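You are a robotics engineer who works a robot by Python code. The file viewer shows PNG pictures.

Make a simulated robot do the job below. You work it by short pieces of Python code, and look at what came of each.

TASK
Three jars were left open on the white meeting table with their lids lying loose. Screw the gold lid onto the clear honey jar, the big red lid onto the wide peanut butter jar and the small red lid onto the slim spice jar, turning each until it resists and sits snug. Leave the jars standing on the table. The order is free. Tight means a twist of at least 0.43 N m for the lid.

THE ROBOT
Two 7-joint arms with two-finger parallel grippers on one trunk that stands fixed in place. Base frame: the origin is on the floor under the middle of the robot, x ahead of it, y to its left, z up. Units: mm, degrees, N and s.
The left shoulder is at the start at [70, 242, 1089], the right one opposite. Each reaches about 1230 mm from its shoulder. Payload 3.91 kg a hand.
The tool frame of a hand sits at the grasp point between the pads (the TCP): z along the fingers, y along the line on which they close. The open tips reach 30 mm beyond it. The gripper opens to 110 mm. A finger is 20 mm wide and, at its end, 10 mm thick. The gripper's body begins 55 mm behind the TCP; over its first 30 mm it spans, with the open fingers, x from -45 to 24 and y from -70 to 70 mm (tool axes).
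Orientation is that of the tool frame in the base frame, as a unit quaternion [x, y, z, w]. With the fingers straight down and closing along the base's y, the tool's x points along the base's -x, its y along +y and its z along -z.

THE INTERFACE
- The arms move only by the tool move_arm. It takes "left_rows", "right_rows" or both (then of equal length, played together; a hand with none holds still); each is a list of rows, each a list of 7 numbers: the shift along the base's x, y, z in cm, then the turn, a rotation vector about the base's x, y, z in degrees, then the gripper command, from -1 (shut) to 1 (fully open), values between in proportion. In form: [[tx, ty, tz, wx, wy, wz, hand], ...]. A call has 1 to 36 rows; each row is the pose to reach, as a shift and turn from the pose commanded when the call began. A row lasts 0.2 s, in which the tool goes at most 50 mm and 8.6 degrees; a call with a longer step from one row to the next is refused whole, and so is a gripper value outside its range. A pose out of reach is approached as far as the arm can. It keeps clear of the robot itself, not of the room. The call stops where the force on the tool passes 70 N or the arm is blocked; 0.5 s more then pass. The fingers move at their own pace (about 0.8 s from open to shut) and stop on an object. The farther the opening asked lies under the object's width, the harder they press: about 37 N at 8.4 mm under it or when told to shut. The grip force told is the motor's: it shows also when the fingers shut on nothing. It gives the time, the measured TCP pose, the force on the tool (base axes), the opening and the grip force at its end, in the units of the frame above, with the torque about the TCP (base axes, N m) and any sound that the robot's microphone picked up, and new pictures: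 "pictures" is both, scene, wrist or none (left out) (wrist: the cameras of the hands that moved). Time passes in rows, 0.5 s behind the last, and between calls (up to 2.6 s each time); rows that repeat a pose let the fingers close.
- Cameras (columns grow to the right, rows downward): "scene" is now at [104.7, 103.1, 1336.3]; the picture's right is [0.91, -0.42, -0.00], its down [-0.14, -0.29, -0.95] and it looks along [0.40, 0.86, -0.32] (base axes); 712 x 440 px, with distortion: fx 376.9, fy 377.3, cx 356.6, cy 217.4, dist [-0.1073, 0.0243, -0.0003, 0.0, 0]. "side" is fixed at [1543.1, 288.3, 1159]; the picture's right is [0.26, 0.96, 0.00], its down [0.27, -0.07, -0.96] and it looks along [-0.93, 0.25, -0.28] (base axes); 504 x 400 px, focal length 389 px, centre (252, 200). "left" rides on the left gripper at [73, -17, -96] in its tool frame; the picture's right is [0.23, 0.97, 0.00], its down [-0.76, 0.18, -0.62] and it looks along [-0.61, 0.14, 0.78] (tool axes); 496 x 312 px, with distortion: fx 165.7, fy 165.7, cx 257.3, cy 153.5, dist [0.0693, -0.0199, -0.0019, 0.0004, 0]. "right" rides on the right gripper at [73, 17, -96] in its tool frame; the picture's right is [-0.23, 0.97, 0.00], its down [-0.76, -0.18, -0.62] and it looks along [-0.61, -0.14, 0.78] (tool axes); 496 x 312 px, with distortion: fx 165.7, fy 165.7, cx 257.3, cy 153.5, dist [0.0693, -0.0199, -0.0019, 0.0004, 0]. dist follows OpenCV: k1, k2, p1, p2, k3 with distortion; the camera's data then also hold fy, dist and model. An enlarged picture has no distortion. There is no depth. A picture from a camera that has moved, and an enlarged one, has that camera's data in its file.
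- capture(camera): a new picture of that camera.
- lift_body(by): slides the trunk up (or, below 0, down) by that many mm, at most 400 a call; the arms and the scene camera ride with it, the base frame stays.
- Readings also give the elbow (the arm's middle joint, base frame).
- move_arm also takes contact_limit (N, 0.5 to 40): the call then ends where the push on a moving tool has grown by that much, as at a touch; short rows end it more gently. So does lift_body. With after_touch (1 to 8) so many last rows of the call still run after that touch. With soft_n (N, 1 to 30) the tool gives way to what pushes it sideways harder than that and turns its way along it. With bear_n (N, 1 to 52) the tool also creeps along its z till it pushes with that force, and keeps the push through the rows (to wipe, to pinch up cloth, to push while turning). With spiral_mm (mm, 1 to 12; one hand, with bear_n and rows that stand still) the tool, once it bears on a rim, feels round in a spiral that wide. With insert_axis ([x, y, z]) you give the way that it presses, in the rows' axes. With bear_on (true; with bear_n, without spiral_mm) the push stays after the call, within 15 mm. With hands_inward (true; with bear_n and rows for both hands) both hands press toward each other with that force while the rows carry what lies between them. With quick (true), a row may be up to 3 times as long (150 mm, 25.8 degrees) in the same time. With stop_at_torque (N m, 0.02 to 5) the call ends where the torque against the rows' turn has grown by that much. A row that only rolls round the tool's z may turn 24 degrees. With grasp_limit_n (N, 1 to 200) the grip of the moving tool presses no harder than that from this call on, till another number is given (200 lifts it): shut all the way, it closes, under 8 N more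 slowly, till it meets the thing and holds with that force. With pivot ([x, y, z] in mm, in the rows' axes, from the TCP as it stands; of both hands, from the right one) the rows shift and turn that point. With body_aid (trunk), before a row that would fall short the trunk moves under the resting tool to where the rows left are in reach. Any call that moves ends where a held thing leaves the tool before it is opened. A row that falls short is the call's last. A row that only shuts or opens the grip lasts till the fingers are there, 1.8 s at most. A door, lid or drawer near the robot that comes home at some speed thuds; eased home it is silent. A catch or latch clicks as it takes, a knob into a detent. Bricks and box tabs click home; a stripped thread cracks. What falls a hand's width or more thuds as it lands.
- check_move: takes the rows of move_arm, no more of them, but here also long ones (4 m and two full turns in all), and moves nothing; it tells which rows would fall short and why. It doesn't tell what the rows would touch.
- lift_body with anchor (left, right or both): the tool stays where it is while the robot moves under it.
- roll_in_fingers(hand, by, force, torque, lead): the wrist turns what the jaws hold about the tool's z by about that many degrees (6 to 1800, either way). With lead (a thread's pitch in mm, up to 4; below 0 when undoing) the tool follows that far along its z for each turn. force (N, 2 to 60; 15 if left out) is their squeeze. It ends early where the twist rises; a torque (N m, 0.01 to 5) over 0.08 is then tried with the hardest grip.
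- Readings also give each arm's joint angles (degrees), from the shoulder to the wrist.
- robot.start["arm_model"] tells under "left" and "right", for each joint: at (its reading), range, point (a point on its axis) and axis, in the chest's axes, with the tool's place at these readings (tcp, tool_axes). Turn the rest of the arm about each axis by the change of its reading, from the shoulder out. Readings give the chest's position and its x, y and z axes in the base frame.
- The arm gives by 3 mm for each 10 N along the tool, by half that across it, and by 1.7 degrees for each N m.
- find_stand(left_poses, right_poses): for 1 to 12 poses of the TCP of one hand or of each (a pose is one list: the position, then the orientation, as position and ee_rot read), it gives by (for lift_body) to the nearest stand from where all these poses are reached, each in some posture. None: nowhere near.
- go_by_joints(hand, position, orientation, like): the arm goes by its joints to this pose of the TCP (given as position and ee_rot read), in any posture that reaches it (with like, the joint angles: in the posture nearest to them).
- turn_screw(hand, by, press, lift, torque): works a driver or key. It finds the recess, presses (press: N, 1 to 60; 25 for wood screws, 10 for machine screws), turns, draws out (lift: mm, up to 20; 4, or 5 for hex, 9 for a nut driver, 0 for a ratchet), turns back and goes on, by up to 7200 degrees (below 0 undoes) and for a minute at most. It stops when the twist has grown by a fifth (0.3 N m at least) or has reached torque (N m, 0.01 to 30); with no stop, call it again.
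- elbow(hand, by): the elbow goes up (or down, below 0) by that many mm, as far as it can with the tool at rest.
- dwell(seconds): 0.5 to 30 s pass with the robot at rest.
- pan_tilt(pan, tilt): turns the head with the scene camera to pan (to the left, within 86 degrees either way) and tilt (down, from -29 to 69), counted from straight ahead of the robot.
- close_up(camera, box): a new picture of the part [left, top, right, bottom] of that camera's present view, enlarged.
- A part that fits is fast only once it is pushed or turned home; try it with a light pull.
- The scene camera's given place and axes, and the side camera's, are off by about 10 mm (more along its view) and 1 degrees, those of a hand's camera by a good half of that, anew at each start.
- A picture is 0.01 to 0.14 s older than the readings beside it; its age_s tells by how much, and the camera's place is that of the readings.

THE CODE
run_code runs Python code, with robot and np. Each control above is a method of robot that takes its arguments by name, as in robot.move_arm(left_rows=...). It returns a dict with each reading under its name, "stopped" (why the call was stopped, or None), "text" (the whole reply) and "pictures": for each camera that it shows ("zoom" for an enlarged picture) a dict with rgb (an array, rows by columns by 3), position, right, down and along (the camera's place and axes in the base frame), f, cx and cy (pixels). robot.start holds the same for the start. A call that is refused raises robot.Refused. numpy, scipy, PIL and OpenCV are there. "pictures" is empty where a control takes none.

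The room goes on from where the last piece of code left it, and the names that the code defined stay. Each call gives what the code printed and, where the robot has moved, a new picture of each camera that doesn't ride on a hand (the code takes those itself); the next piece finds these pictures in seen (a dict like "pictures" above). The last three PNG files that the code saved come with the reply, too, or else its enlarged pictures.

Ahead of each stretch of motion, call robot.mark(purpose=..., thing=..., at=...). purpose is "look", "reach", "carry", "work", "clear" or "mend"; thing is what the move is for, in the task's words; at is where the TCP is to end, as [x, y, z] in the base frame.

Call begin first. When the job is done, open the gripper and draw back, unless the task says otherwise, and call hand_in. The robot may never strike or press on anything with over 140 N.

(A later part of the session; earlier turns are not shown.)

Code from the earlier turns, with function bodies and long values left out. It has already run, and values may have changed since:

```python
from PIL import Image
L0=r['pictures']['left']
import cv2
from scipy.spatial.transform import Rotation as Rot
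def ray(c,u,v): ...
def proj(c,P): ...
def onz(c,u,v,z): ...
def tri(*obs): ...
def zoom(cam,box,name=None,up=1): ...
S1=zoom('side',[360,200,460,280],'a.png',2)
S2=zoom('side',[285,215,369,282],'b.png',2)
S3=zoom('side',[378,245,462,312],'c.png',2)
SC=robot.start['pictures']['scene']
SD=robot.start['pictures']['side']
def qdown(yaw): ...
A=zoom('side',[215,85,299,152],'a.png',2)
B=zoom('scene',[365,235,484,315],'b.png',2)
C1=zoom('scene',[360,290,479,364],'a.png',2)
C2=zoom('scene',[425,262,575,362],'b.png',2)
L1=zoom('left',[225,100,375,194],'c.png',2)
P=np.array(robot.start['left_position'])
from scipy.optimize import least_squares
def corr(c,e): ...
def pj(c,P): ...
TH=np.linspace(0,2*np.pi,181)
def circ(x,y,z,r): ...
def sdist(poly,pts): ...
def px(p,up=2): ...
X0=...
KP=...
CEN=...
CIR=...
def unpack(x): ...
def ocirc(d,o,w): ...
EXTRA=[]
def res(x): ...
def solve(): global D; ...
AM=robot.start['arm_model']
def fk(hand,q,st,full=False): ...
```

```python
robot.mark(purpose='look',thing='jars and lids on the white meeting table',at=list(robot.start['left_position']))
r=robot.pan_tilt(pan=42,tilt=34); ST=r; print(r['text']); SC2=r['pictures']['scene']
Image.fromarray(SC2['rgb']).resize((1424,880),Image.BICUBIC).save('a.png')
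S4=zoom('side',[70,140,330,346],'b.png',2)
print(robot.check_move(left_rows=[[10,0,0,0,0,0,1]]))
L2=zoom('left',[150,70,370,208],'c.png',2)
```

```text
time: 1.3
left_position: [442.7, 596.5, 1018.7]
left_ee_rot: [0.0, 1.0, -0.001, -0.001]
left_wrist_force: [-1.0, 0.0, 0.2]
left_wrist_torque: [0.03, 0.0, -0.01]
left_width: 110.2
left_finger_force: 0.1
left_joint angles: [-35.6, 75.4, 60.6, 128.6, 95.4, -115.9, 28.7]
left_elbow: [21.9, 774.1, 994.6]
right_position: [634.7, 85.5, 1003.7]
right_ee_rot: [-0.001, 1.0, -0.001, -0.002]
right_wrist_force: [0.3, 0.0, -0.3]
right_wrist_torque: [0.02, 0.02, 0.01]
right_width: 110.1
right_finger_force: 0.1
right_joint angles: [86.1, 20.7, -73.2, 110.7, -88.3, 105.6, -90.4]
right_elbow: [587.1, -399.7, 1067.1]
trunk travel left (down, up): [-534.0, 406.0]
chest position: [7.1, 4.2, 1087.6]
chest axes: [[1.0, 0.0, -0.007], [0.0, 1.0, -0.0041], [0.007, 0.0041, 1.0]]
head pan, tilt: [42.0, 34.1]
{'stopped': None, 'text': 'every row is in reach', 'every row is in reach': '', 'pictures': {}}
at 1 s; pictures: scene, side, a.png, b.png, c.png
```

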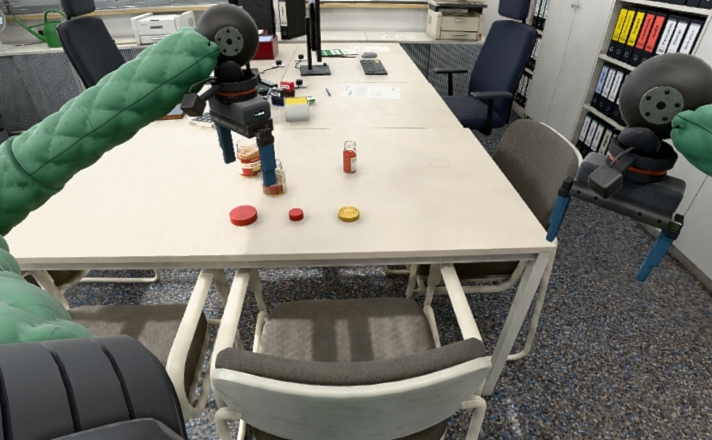

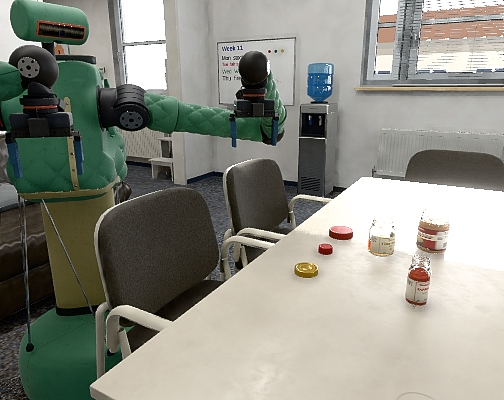

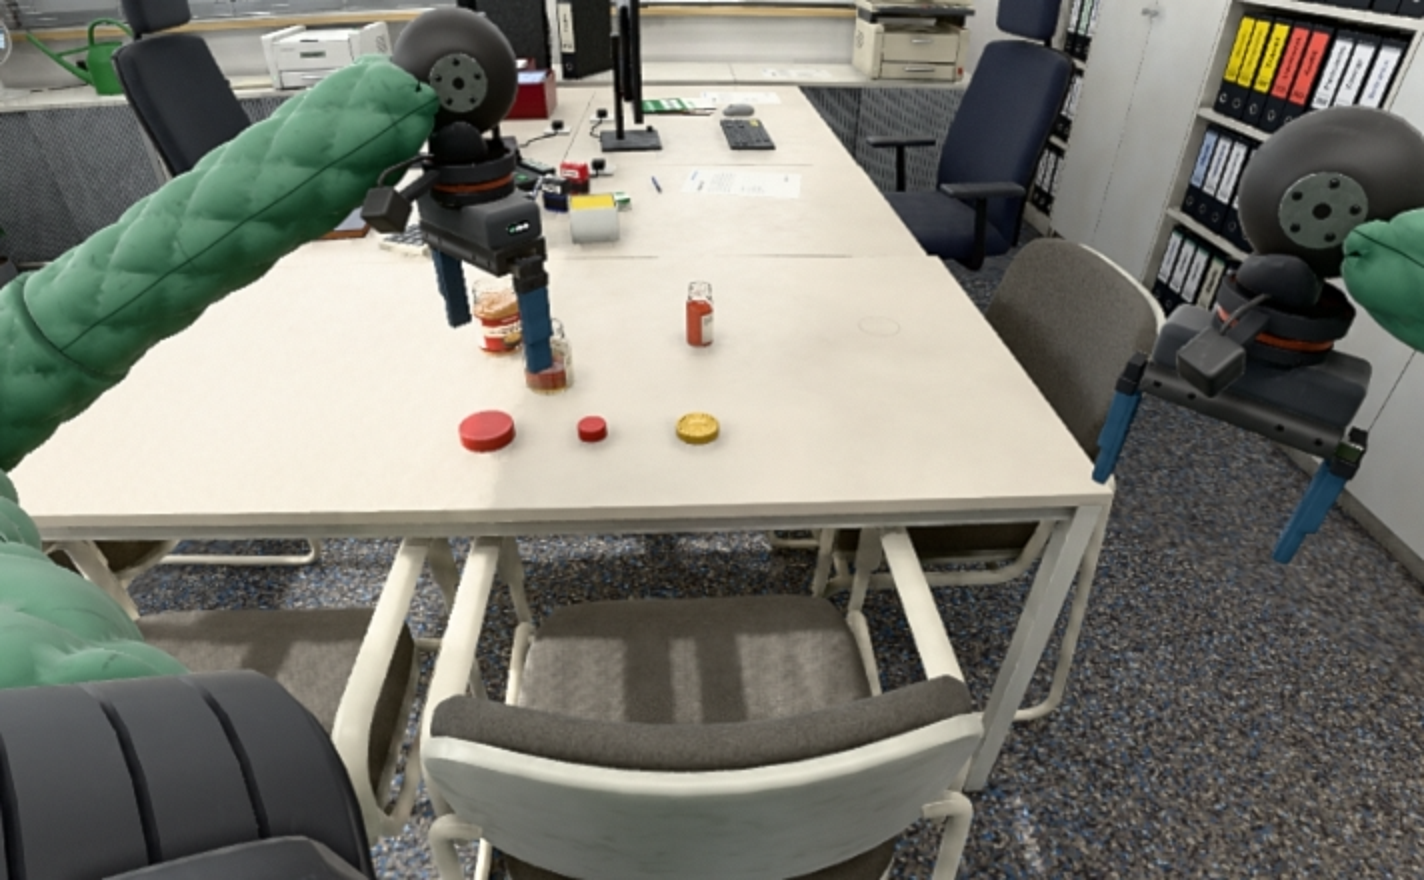

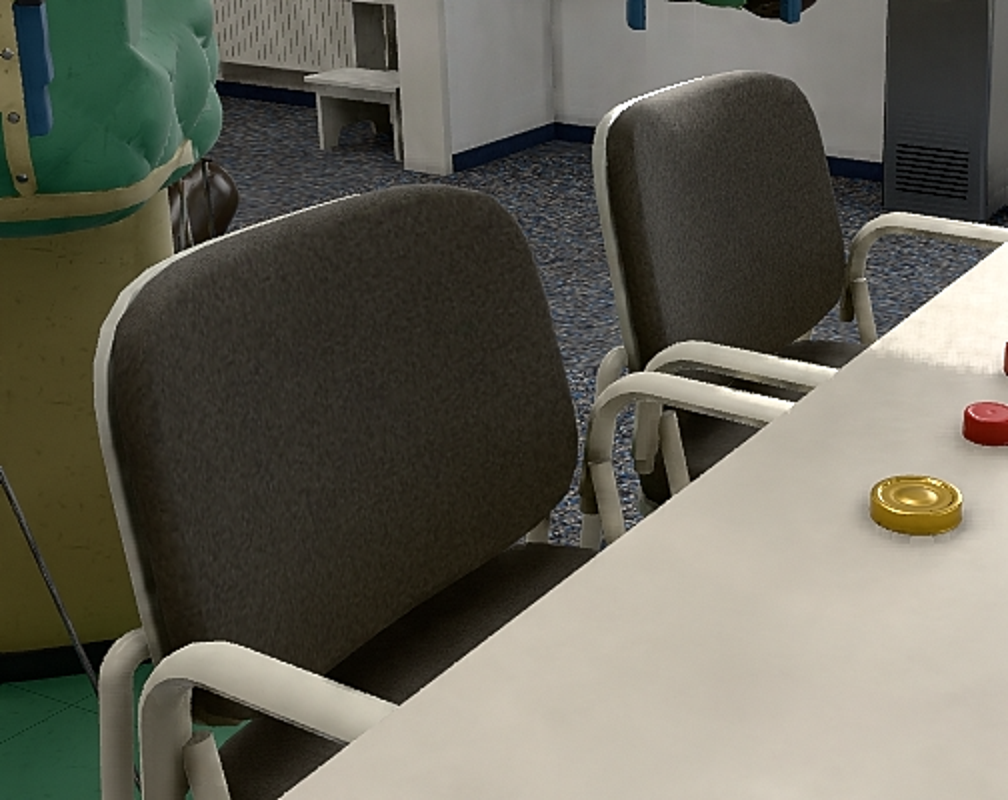

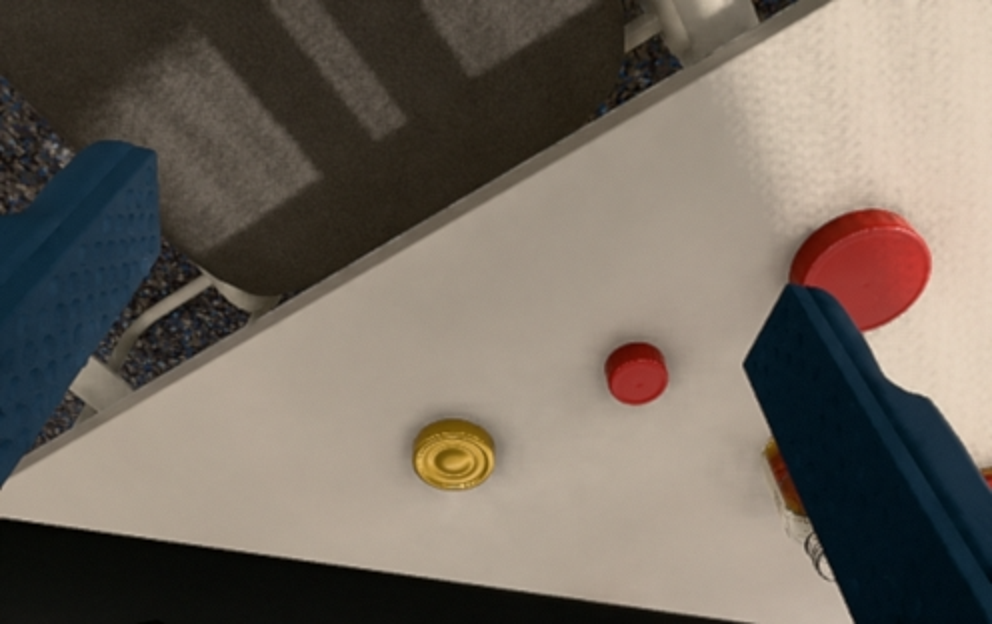

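```python
R1=zoom('scene',[530,190,690,290],'a.png',2)
R2=zoom('side',[0,125,100,204],'b.png',2)
C3=zoom('scene',[205,130,375,236],'c.png',2)
def cc(im,cam): return corr(im,D[cam])
def toolpt(st,h,p): return np.array(st[h+'_position'])+Rot.from_quat(st[h+'_ee_rot']).apply(p)
for p in [(10,55,30),(-10,55,30),(10,-55,30),(-10,-55,30)]:
    q=toolpt(ST,'right',p);ql=toolpt(ST,'left',p)
    print(p,pj(cc(R1,'scene'),q)*2,pj(cc(R2,'side'),q)*2,pj(cc(C3,'scene'),ql)*2,pj(cc(L2,'left'),ql)*2)
sc=cc(SC2,'scene');s4=cc(S4,'side')
print('corner',onz(sc,555,245,721),onz(cc(SD,'side'),90,386,721))
for u,v in [(450,700),(560,715),(690,740),(850,715),(950,680),(978,720)]:
    for z in (860,880,900): 
        q=onz(sc,u/2,v/2,z);print((u,v),q,pj(s4,q)*2)
```

```text
(10, 55, 30) [[177.28 456.25]] [[791.01 488.23]] [[188.02 280.8 ]] [[788.61 281.34]]
(-10, 55, 30) [[215.06 405.52]] [[777.38 507.95]] [[268.61 250.82]] [[741.93 364.54]]
(10, -55, 30) [[900.64 757.98]] [[233.99 518.23]] [[495.71 456.27]] [[176.46 150.89]]
(-10, -55, 30) [[924.22 692.8 ]] [[207.27 539.31]] [[578.02 419.91]] [[178.68 254.9 ]]
corner [1001.11  179.66  721.  ] [1003.92  179.12  721.  ]
(450, 700) [250.87 409.96 860.  ] [[448.53 149.38]]
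(450, 700) [245.89 394.74 880.  ] [[429.01 126.66]]
(450, 700) [240.92 379.51 900.  ] [[409.33 103.78]]
(560, 715) [295.56 346.81 860.  ] [[377.55 166.05]]
(560, 715) [288.54 334.48 880.  ] [[360.3  141.61]]
(560, 715) [281.52 322.15 900.  ] [[342.99 117.08]]
(690, 740) [341.12 271.02 860.  ] [[283.24 185.69]]
(690, 740) [332.01 262.17 880.  ] [[269.51 159.14]]
(690, 740) [322.9  253.32 900.  ] [[255.8  132.61]]
(850, 715) [426.48 205.02 860.  ] [[189.61 220.55]]
(850, 715) [413.45 199.2  880.  ] [[179.43 190.04]]
(850, 715) [400.42 193.37 900.  ] [[169.35 159.81]]
(950, 680) [496.98 168.15 860.  ] [[126.77 252.2 ]]
(950, 680) [480.72 164.02 880.  ] [[119.26 217.88]]
(950, 680) [464.45 159.88 900.  ] [[111.87 184.12]]
(978, 720) [480.27 137.85 860.  ] [[ 81.81 248.8 ]]
(978, 720) [464.77 135.1  880.  ] [[ 76.75 214.91]]
(978, 720) [449.27 132.36 900.  ] [[ 71.77 181.54]]
at 1 s; pictures: a.png, b.png, c.png
```

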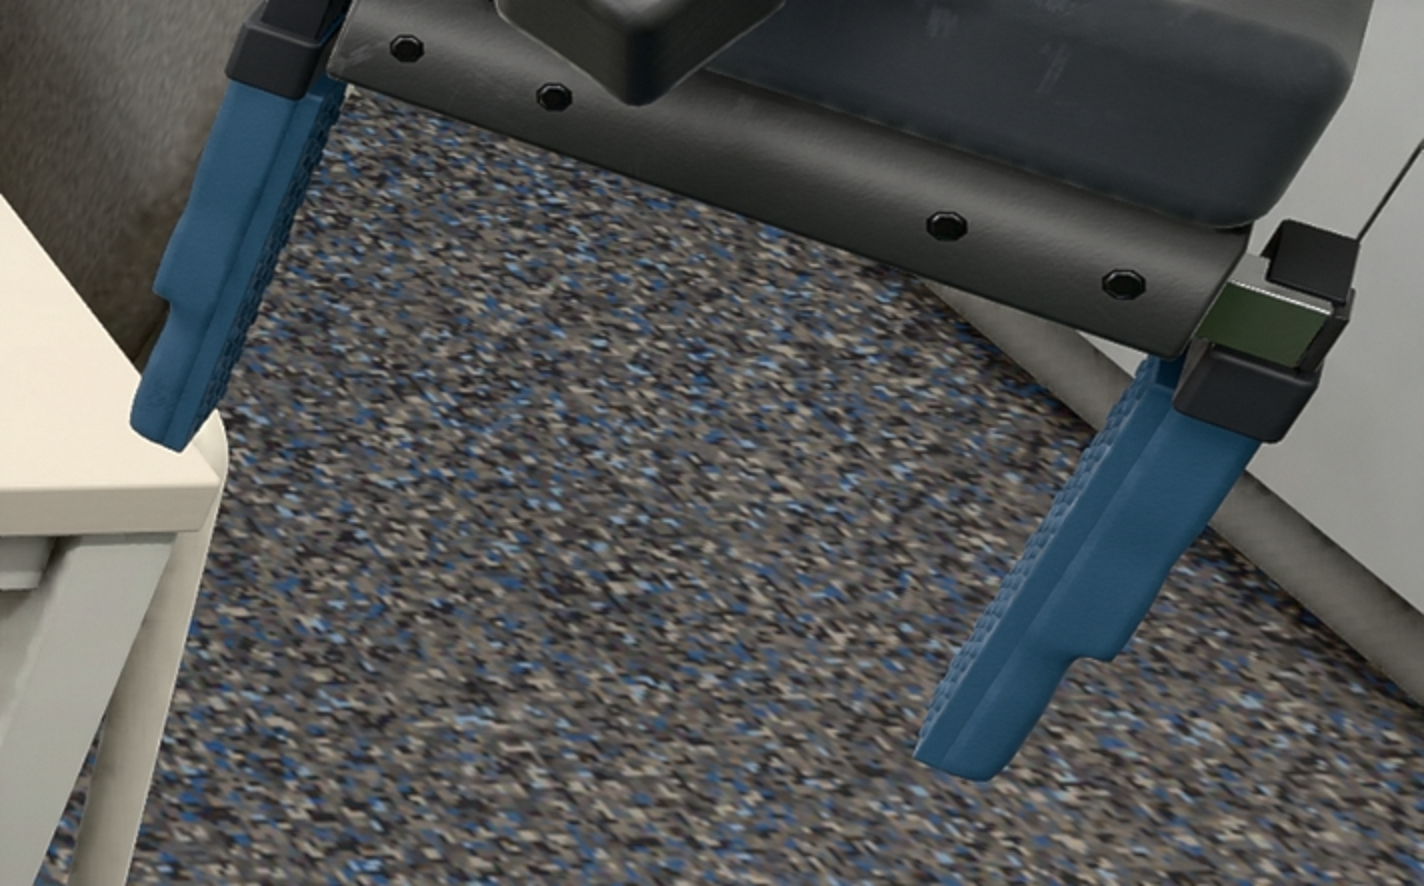

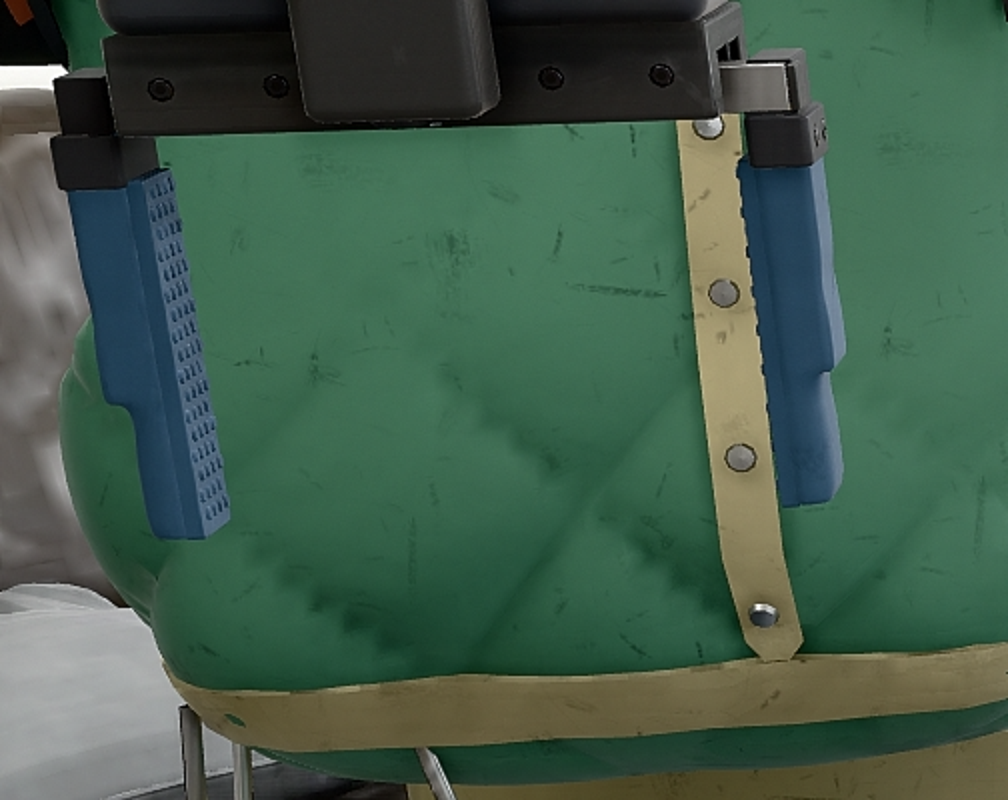

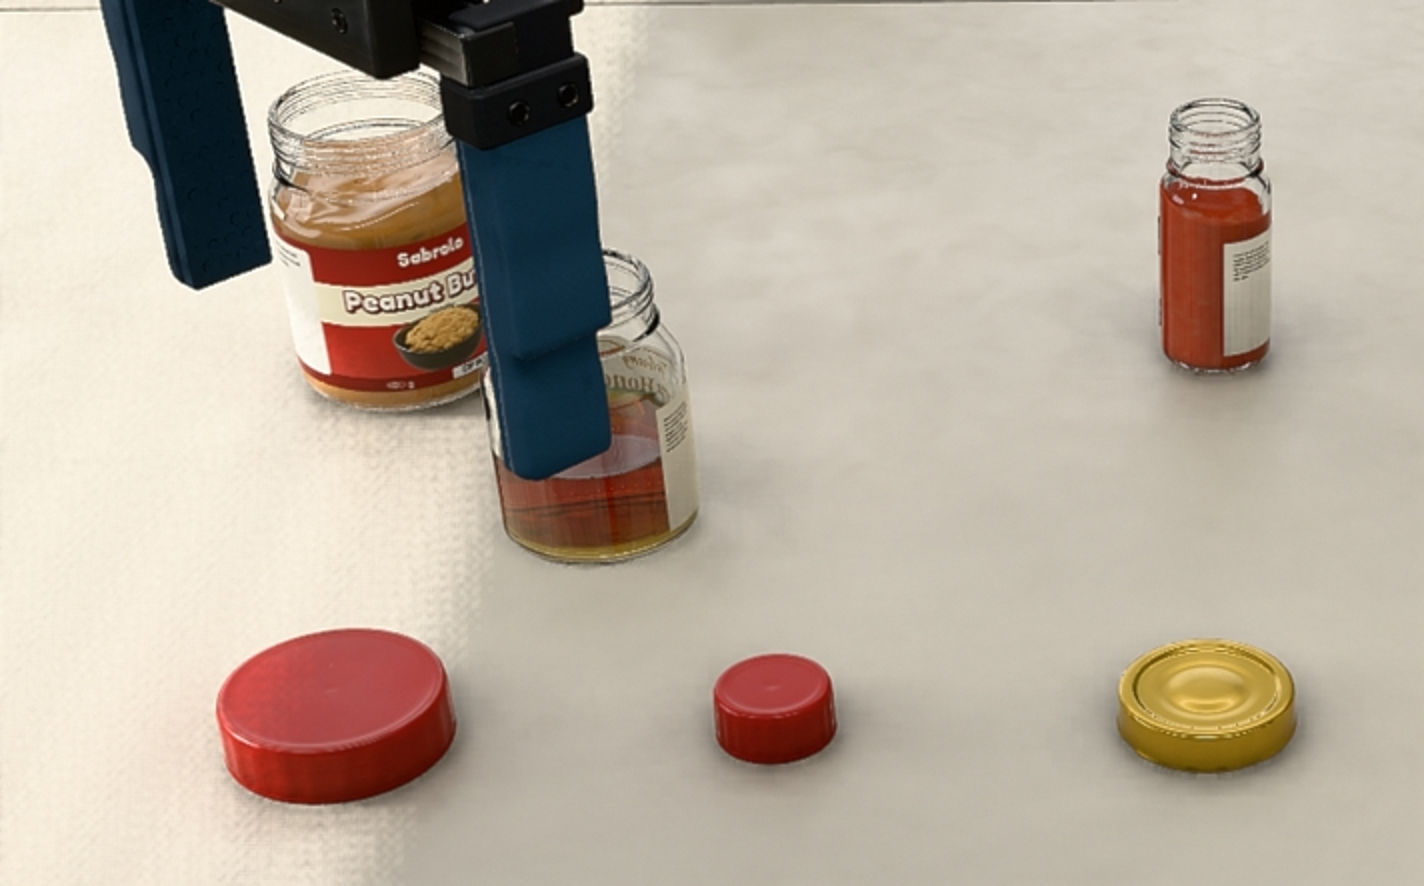

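```python
X0['fing']=[0,0]; X0['corner']=[1002,179]
KP=[]
S0=robot.start
FP=[('side',A,S0,'left',(-1,-1),(259,746)),('side',A,S0,'left',(-1,1),(700,727)),('side',A,S0,'left',(1,1),(677,718)),
 ('scene',B,S0,'left',(1,1),(315,470)),('scene',B,S0,'left',(-1,1),(411,450)),('scene',B,S0,'left',(1,-1),(682,803)),
 ('left',L1,S0,'left',(-1,1),(598,338)),('left',L1,S0,'left',(1,1),(664,220)),
 ('left',L2,ST,'left',(1,-1),(157,150)),('left',L2,ST,'left',(-1,-1),(160,254)),
 ('scene',R1,ST,'right',(1,1),(182,452)),('scene',R1,ST,'right',(1,-1),(913,756)),
 ('side',R2,ST,'right',(-1,-1),(206,539)),('side',R2,ST,'right',(1,-1),(231,519)),('side',R2,ST,'right',(-1,1),(783,507)),
 ('scene',C3,ST,'left',(1,1),(194,289)),('scene',C3,ST,'left',(-1,1),(272,261))]
def fres(d):
    r=list(d['fing']/np.array([1,1.5]))
    for cam,im,st,h,(sx,sy),p in FP:
        q=toolpt(st,h,(10*sx,sy*(st[h+'_width']/2+d['fing'][0]),30+d['fing'][1]))
        r+=list((pj(corr(im,d[cam]),q)[0]-px(p))/2)
    q=np.array([*d['corner'],d['zt'][0]])
    r+=list((pj(corr(R1,d['scene']),q)[0]-px((220,484)))/2)+list((pj(corr(SD,d['side']),q)[0]-[89.5,386])/1)
    return r
EXTRA=[fres]
CEN+=[('scene',C3,'big',(333,690)),('scene',C3,'small',(773,686)),('scene',C3,'gold',(1207,684))]
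CIR+=[('scene',C3,'pb','top',[(267,118),(350,70)]),('scene',C3,'pb','bot',[(303,380),(340,404),(400,411),(460,402)]),('scene',C3,'honey','top',[(651,280)]),('scene',C3,'honey','bot',[(505,530),(545,556),(600,564),(660,551),(698,515)]),('scene',C3,'spice','top',[(1170,118),(1215,98),(1260,118)]),('scene',C3,'spice','bot',[(1165,352),(1217,374),(1270,352)])]
s=solve()
# arm model, anchored to the measured TCP
def ikall(hand,Pt,Rt,st=None,n=40,dz=0,seed=0):
    st=st or ST
    q0=np.array(st[hand+'_joint angles']);T0,O0=fk(hand,q0,st);off=np.array(st[hand+'_position'])-T0
    lo,hi=np.array(AM[hand]['range']).T;rng=np.random.default_rng(seed);out=[]
    def f(q):
        T,O=fk(hand,q,st);return np.r_[T+off+[0,0,dz]-Pt,300*Rot.from_matrix(O@Rt.as_matrix().T).as_rotvec()]
    for i in range(n):
        s=least_squares(f,rng.uniform(lo,hi),bounds=(lo,hi),max_nfev=60)
        if np.abs(s.fun).max()<1: out.append((s.x,fk(hand,s.x,st,True)[2][3]+[0,0,dz]))
    return out
def Rdown(yaw): return Rot.from_euler('z',yaw,degrees=True)*Rot.from_quat([0,1,0,0])
def Rside(az,tilt):
    a,t=np.radians([az,tilt]);z=np.array([np.cos(a)*np.cos(t),np.sin(a)*np.cos(t),-np.sin(t)]);x=np.array([np.cos(a)*np.sin(t),np.sin(a)*np.sin(t),np.cos(t)])
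    return Rot.from_matrix(np.stack([x,np.cross(z,x),z],1))
q=np.array(AM['left']['at'])
for j4 in (2,10,20,25,30,35,40,50,60):
    q[3]=j4;p=fk('left',q,ST,True)[2];print(j4,np.linalg.norm(p[5]-p[1]))
for sol in sorted(ikall('right',np.array([880,470,775]),Rside(60,10),n=25),key=lambda s:s[1][2]): print(sol[0].round(),sol[1].round())
```

```text
zt [720.97] +- [2.15]
side [-0.65 -3.27  0.58 -0.12  0.04  0.14] +- [3.05 2.56 1.59 0.09 0.15 0.07]
scene [ 3.63  2.36 10.   -0.65  0.09 -0.68] +- [2.07 1.86 0.85 0.09 0.16 0.04]
left [ 1.6   1.38  8.43  0.29 -0.15 -0.01] +- [0.62 1.29 1.78 0.18 0.16 0.2 ]
big [545.13 842.65  36.37  18.78] +- [0.86 0.95 0.28 0.46]
small [643.92 743.44  19.55  17.28] +- [0.81 0.91 0.26 0.41]
gold [743.11 644.5   29.23  13.47] +- [0.83 0.99 0.28 0.42]
honey [686.28 888.92  27.11  94.55  34.46] +- [1.1  1.25 0.46 0.71 0.39]
pb [ 704.4  1036.05   33.79  109.43   38.27] +- [1.29 1.45 0.42 0.62 0.42]
spice [929.51 815.25  16.83  99.77  21.41] +- [1.15 1.52 0.27 0.5  0.33]
fing [ 1.06 -1.46] +- [0.34 1.92]
corner [1001.25  176.41] +- [2.64 1.6 ]
rms 0.8108883683737869 max 4.206769755762025
2 1041.0744580113846
10 1042.4547436763994
20 1037.051321355113
25 1031.3898402759537
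30 1023.7683461960198
35 1014.2014071844703
40 1002.7073158672123
50 974.0292687213164
60 937.9536473811199
[  47.  -14.  -52.   61. -132.   22.  -19.] [466. -84. 755.]
[  60.   -8.  -76.   61. -147.   11.   24.] [ 536. -135.  834.]
[  61.   -8.  -76.   61.   32.  -11. -155.] [ 537. -135.  836.]
[  69.   -7.  -90.   61.   -5.   -9. -104.] [ 566. -144.  895.]
[ 74.  -7. -98.  61. 152.  10. 109.] [ 579. -141.  936.]
[  76.   -7. -102.   60.  -34.  -11.  -61.] [ 583. -138.  950.]
[  81.   -9. -110.   61.  -43.  -15.  -43.] [ 590. -127.  989.]
[  90.  -14. -128.   61.  -48.  -23.  -17.] [ 587.  -84. 1069.]
at 1 s; pictures: none, as the robot has not moved
```

```python
s4=cc(S4,'side')
for u,v in [(620,105),(690,80),(770,72),(150,265),(270,217),(430,185)]: print(onz(s4,u/2,v/2,845))
def ik7(hand,Pt,Rt,q0,ez=None,st=None,w=0.02):
    st=st or ST
    qs=np.array(st[hand+'_joint angles']);off=np.array(st[hand+'_position'])-fk(hand,qs,st)[0]
    lo,hi=np.array(AM[hand]['range']).T;q0=np.clip(np.array(q0,float),lo+.1,hi-.1)
    def f(q):
        T,O,p=fk(hand,q,st,True);r=np.r_[T+off-Pt,300*Rot.from_matrix(O@Rt.as_matrix().T).as_rotvec(),w*(q-q0)]
        return r if ez is None else np.r_[r,0.2*(p[3,2]-ez)]
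    s=least_squares(f,q0,bounds=(lo,hi));return s.x,np.abs(s.fun[:6]).max(),fk(hand,s.x,st,True)[2][3]
keys={'honey':([686,889,832],0),'pb':([704,1036,846],0),'spice':([929.5,815,837],0),'H':([880,470,840],0),'gold':([743,644,752],0),'big':([545,843,752],0)}
for n,(p,y) in keys.items():
    for q0 in ([90,60,-80,60,90,-90,0],[-60,110,70,60,90,-90,0]):
        for ez in (1050,1130):
            q,e,el=ik7('left',np.array(p,float),Rdown(y),q0,ez);print(n,q.round(),round(e,1),el.round())
```

```text
[ 29.   610.81 845.  ]
[-86.26 716.74 845.  ]
[-108.88  818.87  845.  ]
[477.71 179.84 845.  ]
[373.63 259.93 845.  ]
[308.57 388.28 845.  ]
honey [ 66.  80. -67.  72.  87. -88.  -9.] 0.0 [ 190.  769. 1050.]
honey [ 118.   78. -132.   72.  100.  -78.  -10.] 0.0 [ 201.  767. 1130.]
honey [-66. 101.  53.  72.  98. -79.  -9.] 1.3 [ 197.  768. 1121.]
honey [-62. 102.  48.  72. 100. -78. -10.] 0.0 [ 201.  766. 1130.]
pb [ 77.  69. -73.  38.  83. -90. -32.] 0.0 [ 291.  736. 1050.]
pb [ 106.   67. -133.   38.  117.  -78.  -34.] 0.0 [ 306.  728. 1129.]
pb [-66. 116.  28.  40. 129. -73. -35.] 3.3 [ 311.  722. 1160.]
pb [-66. 117.  23.  39. 133. -73. -37.] 1.2 [ 322.  716. 1164.]
spice [ 83.  48. -80.  30.  84. -89. -18.] 0.0 [ 458.  618. 1050.]
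spice [ 100.   43. -142.   30.  134.  -76.  -23.] 0.1 [ 477.  597. 1129.]
spice [-66. 141.   4.  46. 159. -61. -25.] 25.0 [ 471.  580. 1226.]
spice [-66. 142.   3.  46. 161. -61. -26.] 24.6 [ 474.  575. 1228.]
H [ 83.  55. -85.  82.  86. -89.  27.] 0.0 [ 411.  662. 1050.]
H [  99.   53. -109.   82.   97.  -79.   27.] 0.0 [ 417.  656. 1130.]
H [-66. 132.  45.  83. 111. -67.  24.] 2.1 [ 430.  625. 1220.]
H [-66. 132.  45.  82. 111. -67.  24.] 1.1 [ 431.  624. 1221.]
gold [ 78.  73. -90.  90.  87. -79.  17.] 0.0 [ 256.  750. 1050.]
gold [ 107.   70. -128.   90.   96.  -68.   17.] 0.0 [ 278.  741. 1130.]
gold [-66. 112.  42.  91.  99. -65.  17.] 1.9 [ 285.  735. 1154.]
gold [-66. 112.  42.  90.  99. -65.  17.] 0.5 [ 287.  734. 1155.]
big [ 118.   97. -130.   93.   86.  -79.   -2.] 0.0 [  49.  783. 1051.]
big [ 30.  97. -52.  93.  95. -68.  -2.] 0.0 [  72.  783. 1129.]
big [-62.  83.  50.  93.  86. -79.  -2.] 0.0 [  49.  783. 1050.]
big [-66.  84.  54.  93.  87. -78.  -2.] 1.3 [  52.  783. 1057.]
at 1 s; pictures: none, as the robot has not moved
```

```python
from scipy.interpolate import PchipInterpolator
def pos(h): return np.array(ST[h+'_position'],float)
def ori(h): return Rot.from_quat(ST[h+'_ee_rot'])
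def yawof(h='left'):
    x=ori(h).apply([1,0,0]); return np.degrees(np.arctan2(-x[1],-x[0]))
def G(w): return float(np.clip(w/55-1,-1,1))
GR={'left':1.0,'right':1.0}
def smooth_path(pts,rad=25):
    pts=[np.array(p,float) for p in pts];out=[pts[0]]
    for i in range(1,len(pts)-1):
        a,b,c=pts[i-1:i+2];la,lc=np.linalg.norm(a-b),np.linalg.norm(c-b)
        ra=min(rad,la*(0.6 if i==1 else .5));rc=min(rad,lc*(0.6 if i==len(pts)-2 else .5))
        p0=b+(a-b)/la*ra;p2=b+(c-b)/lc*rc
        out+=[(1-t)**2*p0+2*t*(1-t)*b+t*t*p2 for t in np.linspace(0,1,12)]
    out.append(pts[-1]);out=np.array(out);s=np.r_[0,np.cumsum(np.linalg.norm(np.diff(out,axis=0),axis=1))]
    return out,s
def prof(n,k):
    v=np.array([min(1,(i+.7)/(k+.7),(n-i-.3)/(k+.7)) for i in range(n)]);return np.cumsum(v)/v.sum()
def rows(h,way,R=None,dyaw=None,g=None,v=40,n=None,rad=60,rspan=(0,0),gspan=(0,1),k=2):
    """way: absolute TCP waypoints; R: end orientation; dyaw: part of the turn made about base z (may pass 180)"""
    p0=pos(h);path,s=smooth_path([p0]+list(way),rad)
    dy=dyaw or 0
    rv=np.zeros(3) if R is None else (Rot.from_euler('z',-dy,degrees=True)*R*ori(h).inv()).as_rotvec()
    ang=abs(dy)+np.degrees(np.linalg.norm(rv))
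    if n is None:
        n=max(2,sum(rspan)+1)
        while np.diff(np.r_[0,prof(n,k)]).max()*s[-1]>v or np.diff(np.r_[0,prof(n-sum(rspan),1)]).max()*ang>8.4: n+=1
    u=prof(n,k);w=np.r_[np.zeros(rspan[0]),prof(n-sum(rspan),1),np.ones(rspan[1])];out=[]
    for i in range(n):
        p=np.array([np.interp(u[i]*s[-1],s,path[:,j]) for j in range(3)])
        r=(Rot.from_euler('z',dy*w[i],degrees=True)*Rot.from_rotvec(rv*w[i])).as_rotvec(degrees=True)
        t=np.clip(((i+1)/n-gspan[0])/max(1e-6,gspan[1]-gspan[0]),0,1)
        out.append([*((p-p0)/10),*r,GR[h] if g is None else GR[h]+(g-GR[h])*t])
    return [[float(x) for x in r] for r in out]
def show(r,hs=('left',)):
    print('t',r['time'],'stopped:',r['stopped'])
    for h in hs:
        zt=Rot.from_quat(r[h+'_ee_rot']).apply([0,0,1])
        print(h,r[h+'_position'],'yaw %.1f'%yawof(h),'z',zt.round(3).tolist(),'F',r[h+'_wrist_force'],'T',r[h+'_wrist_torque'],'w',r[h+'_width'],r[h+'_finger_force'],'\n   q',r[h+'_joint angles'],'el',r[h+'_elbow'])
    for l in r['text'].split('\n'):
        if not l.startswith(('left_','right_','time','trunk','chest','head')): print('   >',l)
def mv(l=None,r=None,**kw):
    global ST
    a={}
    if l is not None:a['left_rows']=l
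    if r is not None:a['right_rows']=r
    ST=robot.move_arm(**a,**kw)
    if l is not None:GR['left']=l[-1][6]
    if r is not None:GR['right']=r[-1][6]
    show(ST,[h for h,x in (('left',l),('right',r)) if x is not None]);return ST
ZT=721.0;H=np.array([875.,485.]);AZ=65;RH=Rside(AZ,10)
ua=np.array([np.cos(np.radians(AZ)),np.sin(np.radians(AZ))])
PR=np.r_[H-12*ua,ZT+49]
rr=rows('right',[PR+[-25,-50,50],PR],R=RH,rspan=(0,3));print(len(rr),robot.check_move(right_rows=rr)['text'])
q0=np.array(ST['left_joint angles'])
for ez in (1050,1070,1090):
    q1,e,el=ik7('left',np.array([686.3,888.9,885]),Rdown(-45),[80,75,-80,60,90,-90,-50],ez);print(q1.round(),e,el)
    for t in np.linspace(0,1,6):
        T,O,p=fk('left',q0+(q1-q0)*t,ST,True);print('  ',T.round(),O[:,2],p[3].round())
```

```text
20 every row is in reach
[ 64.  80. -58.  72.  84. -94. -54.] 0.0049306511971281 [ 190.96  769.1  1050.27]
   [ 433.  592. 1025.] [ 0.01  0.   -1.  ] [ 23. 774. 992.]
   [511. 627. 992.] [ 0.01 -0.11 -0.99] [ 69. 773. 978.]
   [582. 666. 956.] [ 0.01 -0.15 -0.99] [114. 771. 980.]
   [638. 718. 925.] [ 0.01 -0.15 -0.99] [151. 770. 995.]
   [672. 789. 902.] [ 0.01 -0.09 -1.  ] [ 177.  769. 1020.]
   [677. 884. 892.] [-0. -0. -1.] [ 191.  769. 1050.]
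[ 77.  81. -75.  72.  87. -92. -54.] 0.001459807265064228 [ 189.76  770.44 1070.08]
   [ 433.  592. 1025.] [ 0.01  0.   -1.  ] [ 23. 774. 992.]
   [516. 619. 988.] [ 0.   -0.12 -0.99] [ 75. 773. 978.]
   [591. 650. 951.] [-0.01 -0.17 -0.99] [124. 771. 984.]
   [649. 700. 920.] [-0.01 -0.16 -0.99] [ 162.  770. 1006.]
   [681. 778. 899.] [-0.  -0.1 -1. ] [ 184.  770. 1037.]
   [677. 884. 892.] [-0. -0. -1.] [ 190.  770. 1070.]
[ 91.  81. -93.  72.  91. -89. -54.] 0.0012188151547434245 [ 189.6   770.79 1089.79]
   [ 433.  592. 1025.] [ 0.01  0.   -1.  ] [ 23. 774. 992.]
   [521. 609. 983.] [-0.01 -0.13 -0.99] [ 82. 772. 977.]
   [600. 633. 944.] [-0.02 -0.19 -0.98] [136. 770. 986.]
   [660. 681. 914.] [-0.02 -0.17 -0.98] [ 174.  769. 1015.]
   [689. 765. 896.] [-0.01 -0.1  -0.99] [ 192.  769. 1053.]
   [677. 884. 892.] [-0. -0. -1.] [ 190.  771. 1090.]
at 1 s; pictures: scene, side
```

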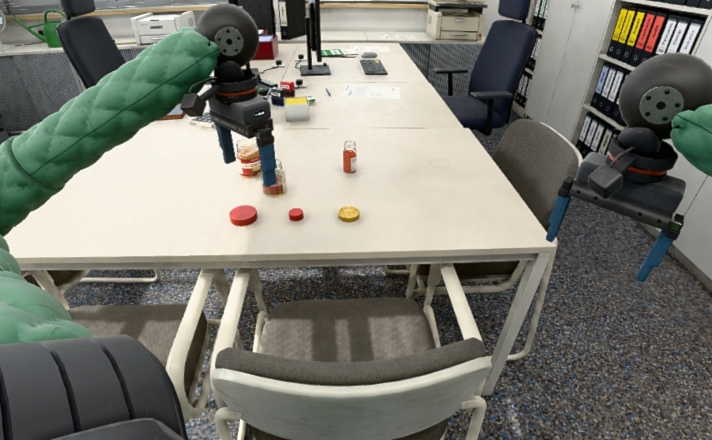

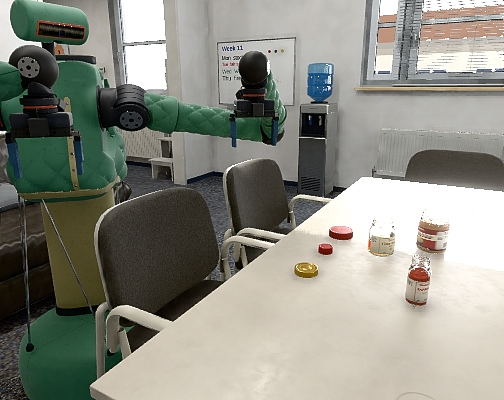

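```python
robot.mark(purpose='reach',thing='clear honey jar',at=[686.3,888.9,831])
ST=robot.go_by_joints(hand='left',position=[686.3,888.9,880],orientation=[float(x) for x in Rdown(-45).as_quat()],like=[77,81,-75,72,87,-92,-54]);show(ST)
def look(cam,Pw,half,name=None,up=2,draw=None):
    """close-up centred on a world point, half = half width in mm"""
    c=robot.capture(camera=cam)['pictures'][cam];c2=cc(c,cam) if cam in D else c
    u,v=pj(c2,np.array(Pw,float))[0];Hh,W=c['rgb'].shape[:2]
    hw=max(half*c['f']/((np.array(Pw)-c2['position'])@c2['along']),W/12);hw=min(hw,W/2);hh=hw*Hh/W
    u=np.clip(u,hw,W-hw);v=np.clip(v,hh,Hh-hh)
    z=robot.close_up(camera=cam,box=[int(round(x)) for x in (u-hw,v-hh,u+hw,v+hh)])['pictures']['zoom'];z['cam']=cam
    if name: save(z,name,up,draw)
    return z
def save(z,name,up=2,draw=None):
    im=cv2.resize(np.ascontiguousarray(z['rgb']),None,fx=up,fy=up,interpolation=cv2.INTER_CUBIC)
    c=cc(z,z['cam']) if z['cam'] in D else z
    for Pts in (draw or []):
        q=(pj(c,np.array(Pts,float))+.5)*up-.5
        for p in (q[::6] if len(q)>50 else q): cv2.circle(im,(int(round(p[0]*8)),int(round(p[1]*8))),10 if len(q)>50 else 20,(0,255,0),-1,cv2.LINE_AA,3)
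    Image.fromarray(im).save(name)
def tips(h='left'): return [toolpt(ST,h,(10*sx,sy*(ST[h+'_width']/2+D['fing'][0]),30+D['fing'][1])) for sx in (1,-1) for sy in (1,-1)]
dr=[ocirc(D,'honey','top'),ocirc(D,'honey','bot'),ocirc(D,'pb','top'),tips()]
a1=look('scene',[686,889,820],130,'a.png',draw=dr);b1=look('side',[686,889,820],110,'b.png',draw=dr);c1=look('left',[686,889,830],95,'c.png',draw=dr);ST1=ST
```

```text
t 9.7 stopped: None
left [686.6, 888.5, 880.5] yaw -44.6 z [-0.005, -0.007, -1.0] F [-0.2, -0.9, -0.3] T [-0.04, 0.02, 0.0] w 110.2 0.0 
   q [75.8, 80.9, -73.4, 72.3, 87.1, -91.4, -53.5] el [188.7, 769.6, 1065.7]
at 10 s; pictures: scene, side, a.png, b.png, c.png
```

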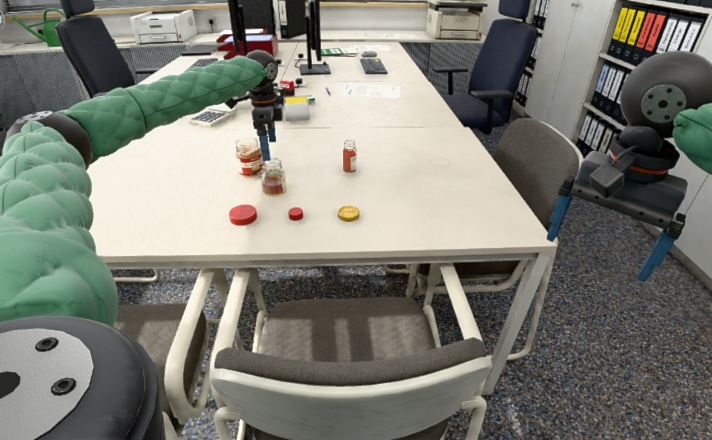

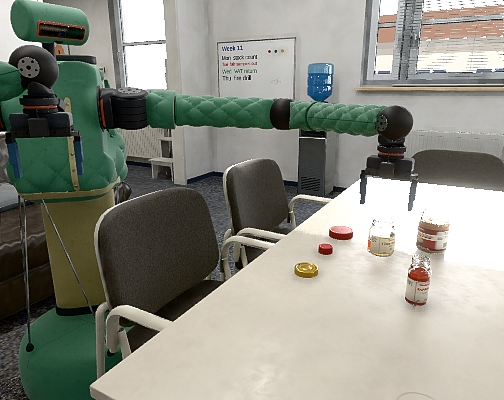

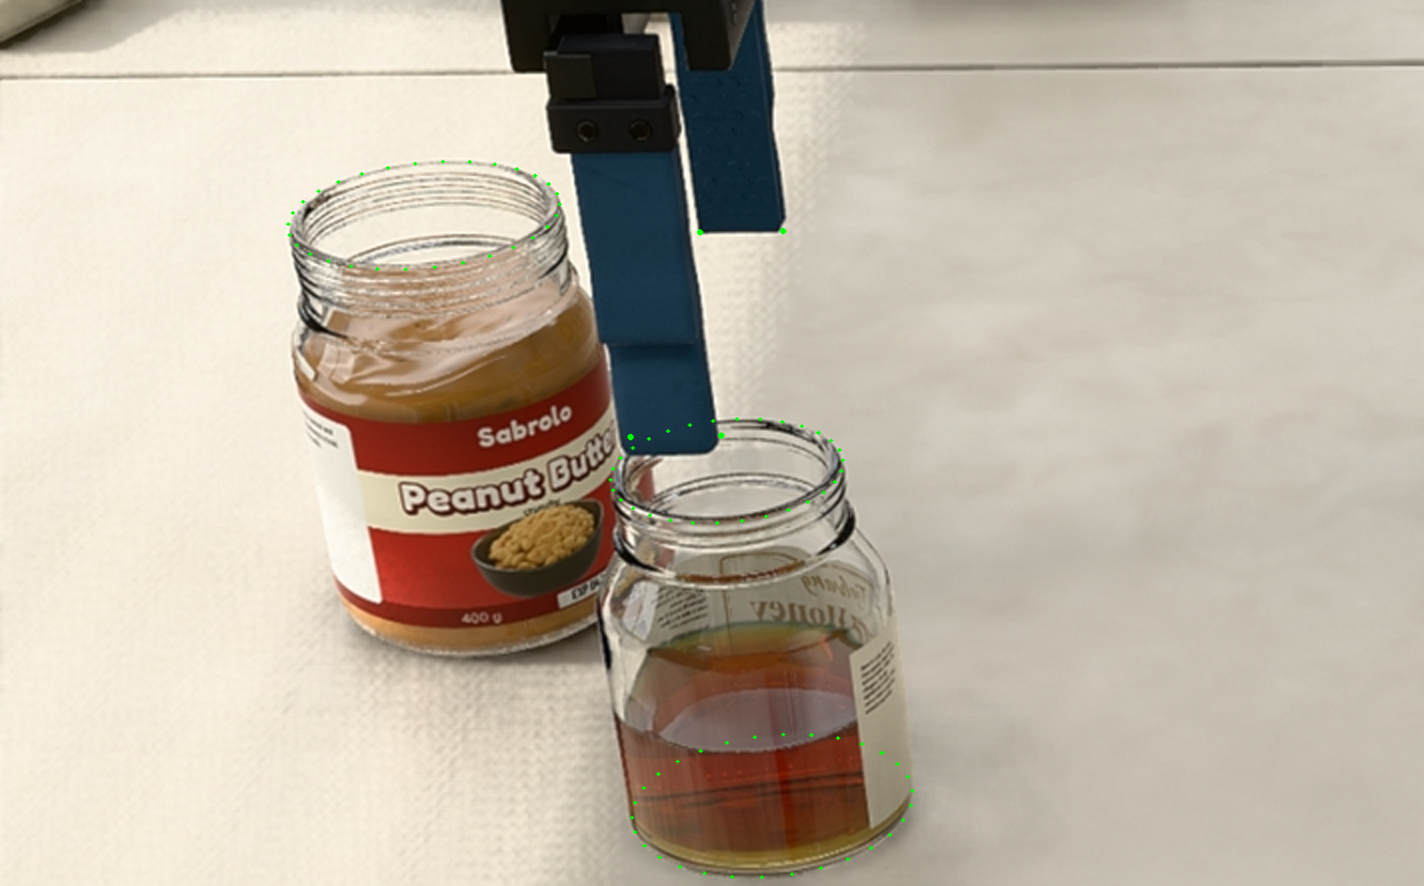

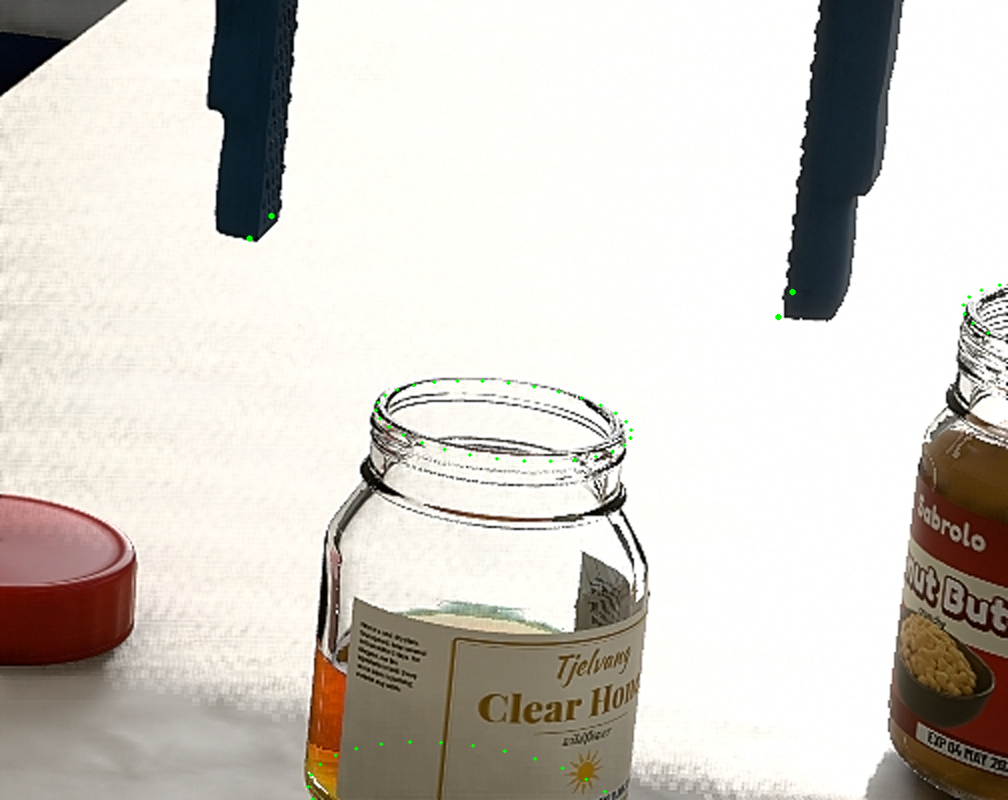

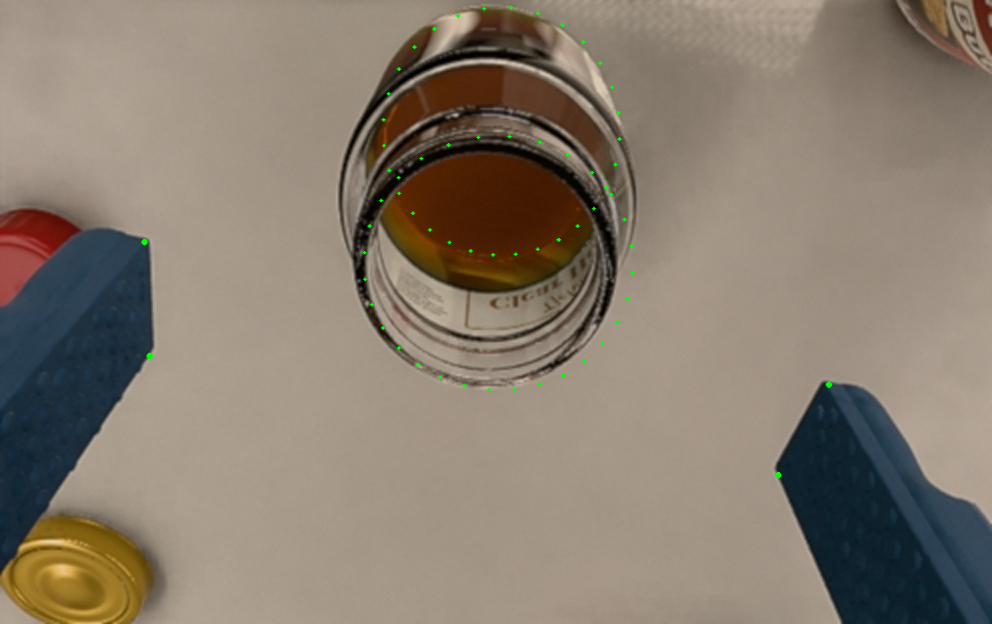

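```python
FP+=[('scene',a1,ST1,'left',(1,1),(699,231)),('scene',a1,ST1,'left',(-1,1),(781,231)),('side',b1,ST1,'left',(-1,-1),(257,241)),('side',b1,ST1,'left',(1,-1),(279,218)),('side',b1,ST1,'left',(-1,1),(784,317))]
CIR+=[('left',c1,'honey','top',[(357,280),(385,345),(490,386),(580,355),(617,270)]),('side',b1,'honey','top',[(460,378),(372,412),(624,432)]),('scene',a1,'honey','top',[(750,420),(843,470),(614,478)]),('scene',a1,'pb','top',[(440,161),(291,228),(560,205)])]
s=solve()
hx,hy=D['honey'][:2];rim=D['zt'][0]+D['honey'][3];print(hx,hy,rim)
robot.mark(purpose='reach',thing='clear honey jar',at=[hx,hy,rim+16])
l=rows('left',[[hx,hy,rim+16]],R=Rdown(-45),g=G(76),n=4)
l+=[l[-1][:6]+[-1]]
mv(l)
a=look('scene',[hx,hy,800],130,'a.png');b=look('side',[hx,hy,800],110,'b.png');c=look('left',[hx,hy,810],75,'c.png',draw=[circ(*pos('left')[:2],rim,26.5)])
```

```text
zt [721.22] +- [1.93]
side [-1.16 -2.8   2.49 -0.09  0.03  0.15] +- [2.64 2.29 0.95 0.08 0.13 0.04]
scene [ 3.5   1.98  9.81 -0.7   0.1  -0.68] +- [1.3  1.74 0.74 0.06 0.08 0.04]
left [ 1.95  1.51  8.75  0.36 -0.25 -0.03] +- [0.53 1.24 1.67 0.17 0.12 0.2 ]
big [544.61 841.53  36.32  18.78] +- [0.49 0.5  0.28 0.45]
small [643.33 742.46  19.52  17.28] +- [0.48 0.44 0.26 0.4 ]
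gold [742.48 643.65  29.19  13.45] +- [0.55 0.51 0.28 0.41]
honey [685.18 887.    26.68  94.64  34.23] +- [0.47 0.42 0.23 0.44 0.38]
pb [ 703.82 1034.48   33.65  109.26   38.26] +- [0.63 0.67 0.31 0.5  0.43]
spice [928.58 814.09  16.81  99.55  21.4 ] +- [0.64 0.72 0.26 0.46 0.31]
fing [ 0.88 -1.31] +- [0.27 1.83]
corner [1000.44  176.17] +- [2.52 1.35]
rms 0.839118507989337 max 4.272312908939341
685.1762334475195 886.9982927991791 815.8642591055259
t 11.8 stopped: None
left [685.2, 887.6, 832.6] yaw -45.5 z [0.001, 0.002, -1.0] F [-0.6, 0.1, 0.9] T [-0.03, 0.0, -0.01] w 53.7 36.8 
   q [73.6, 80.8, -76.4, 72.4, 88.1, -86.1, -54.3] el [187.3, 768.6, 1061.6]
   > left joints allow a turn about the tool's z of: [110.0, -220.0]
at 12 s; pictures: scene, side, a.png, b.png, c.png
```

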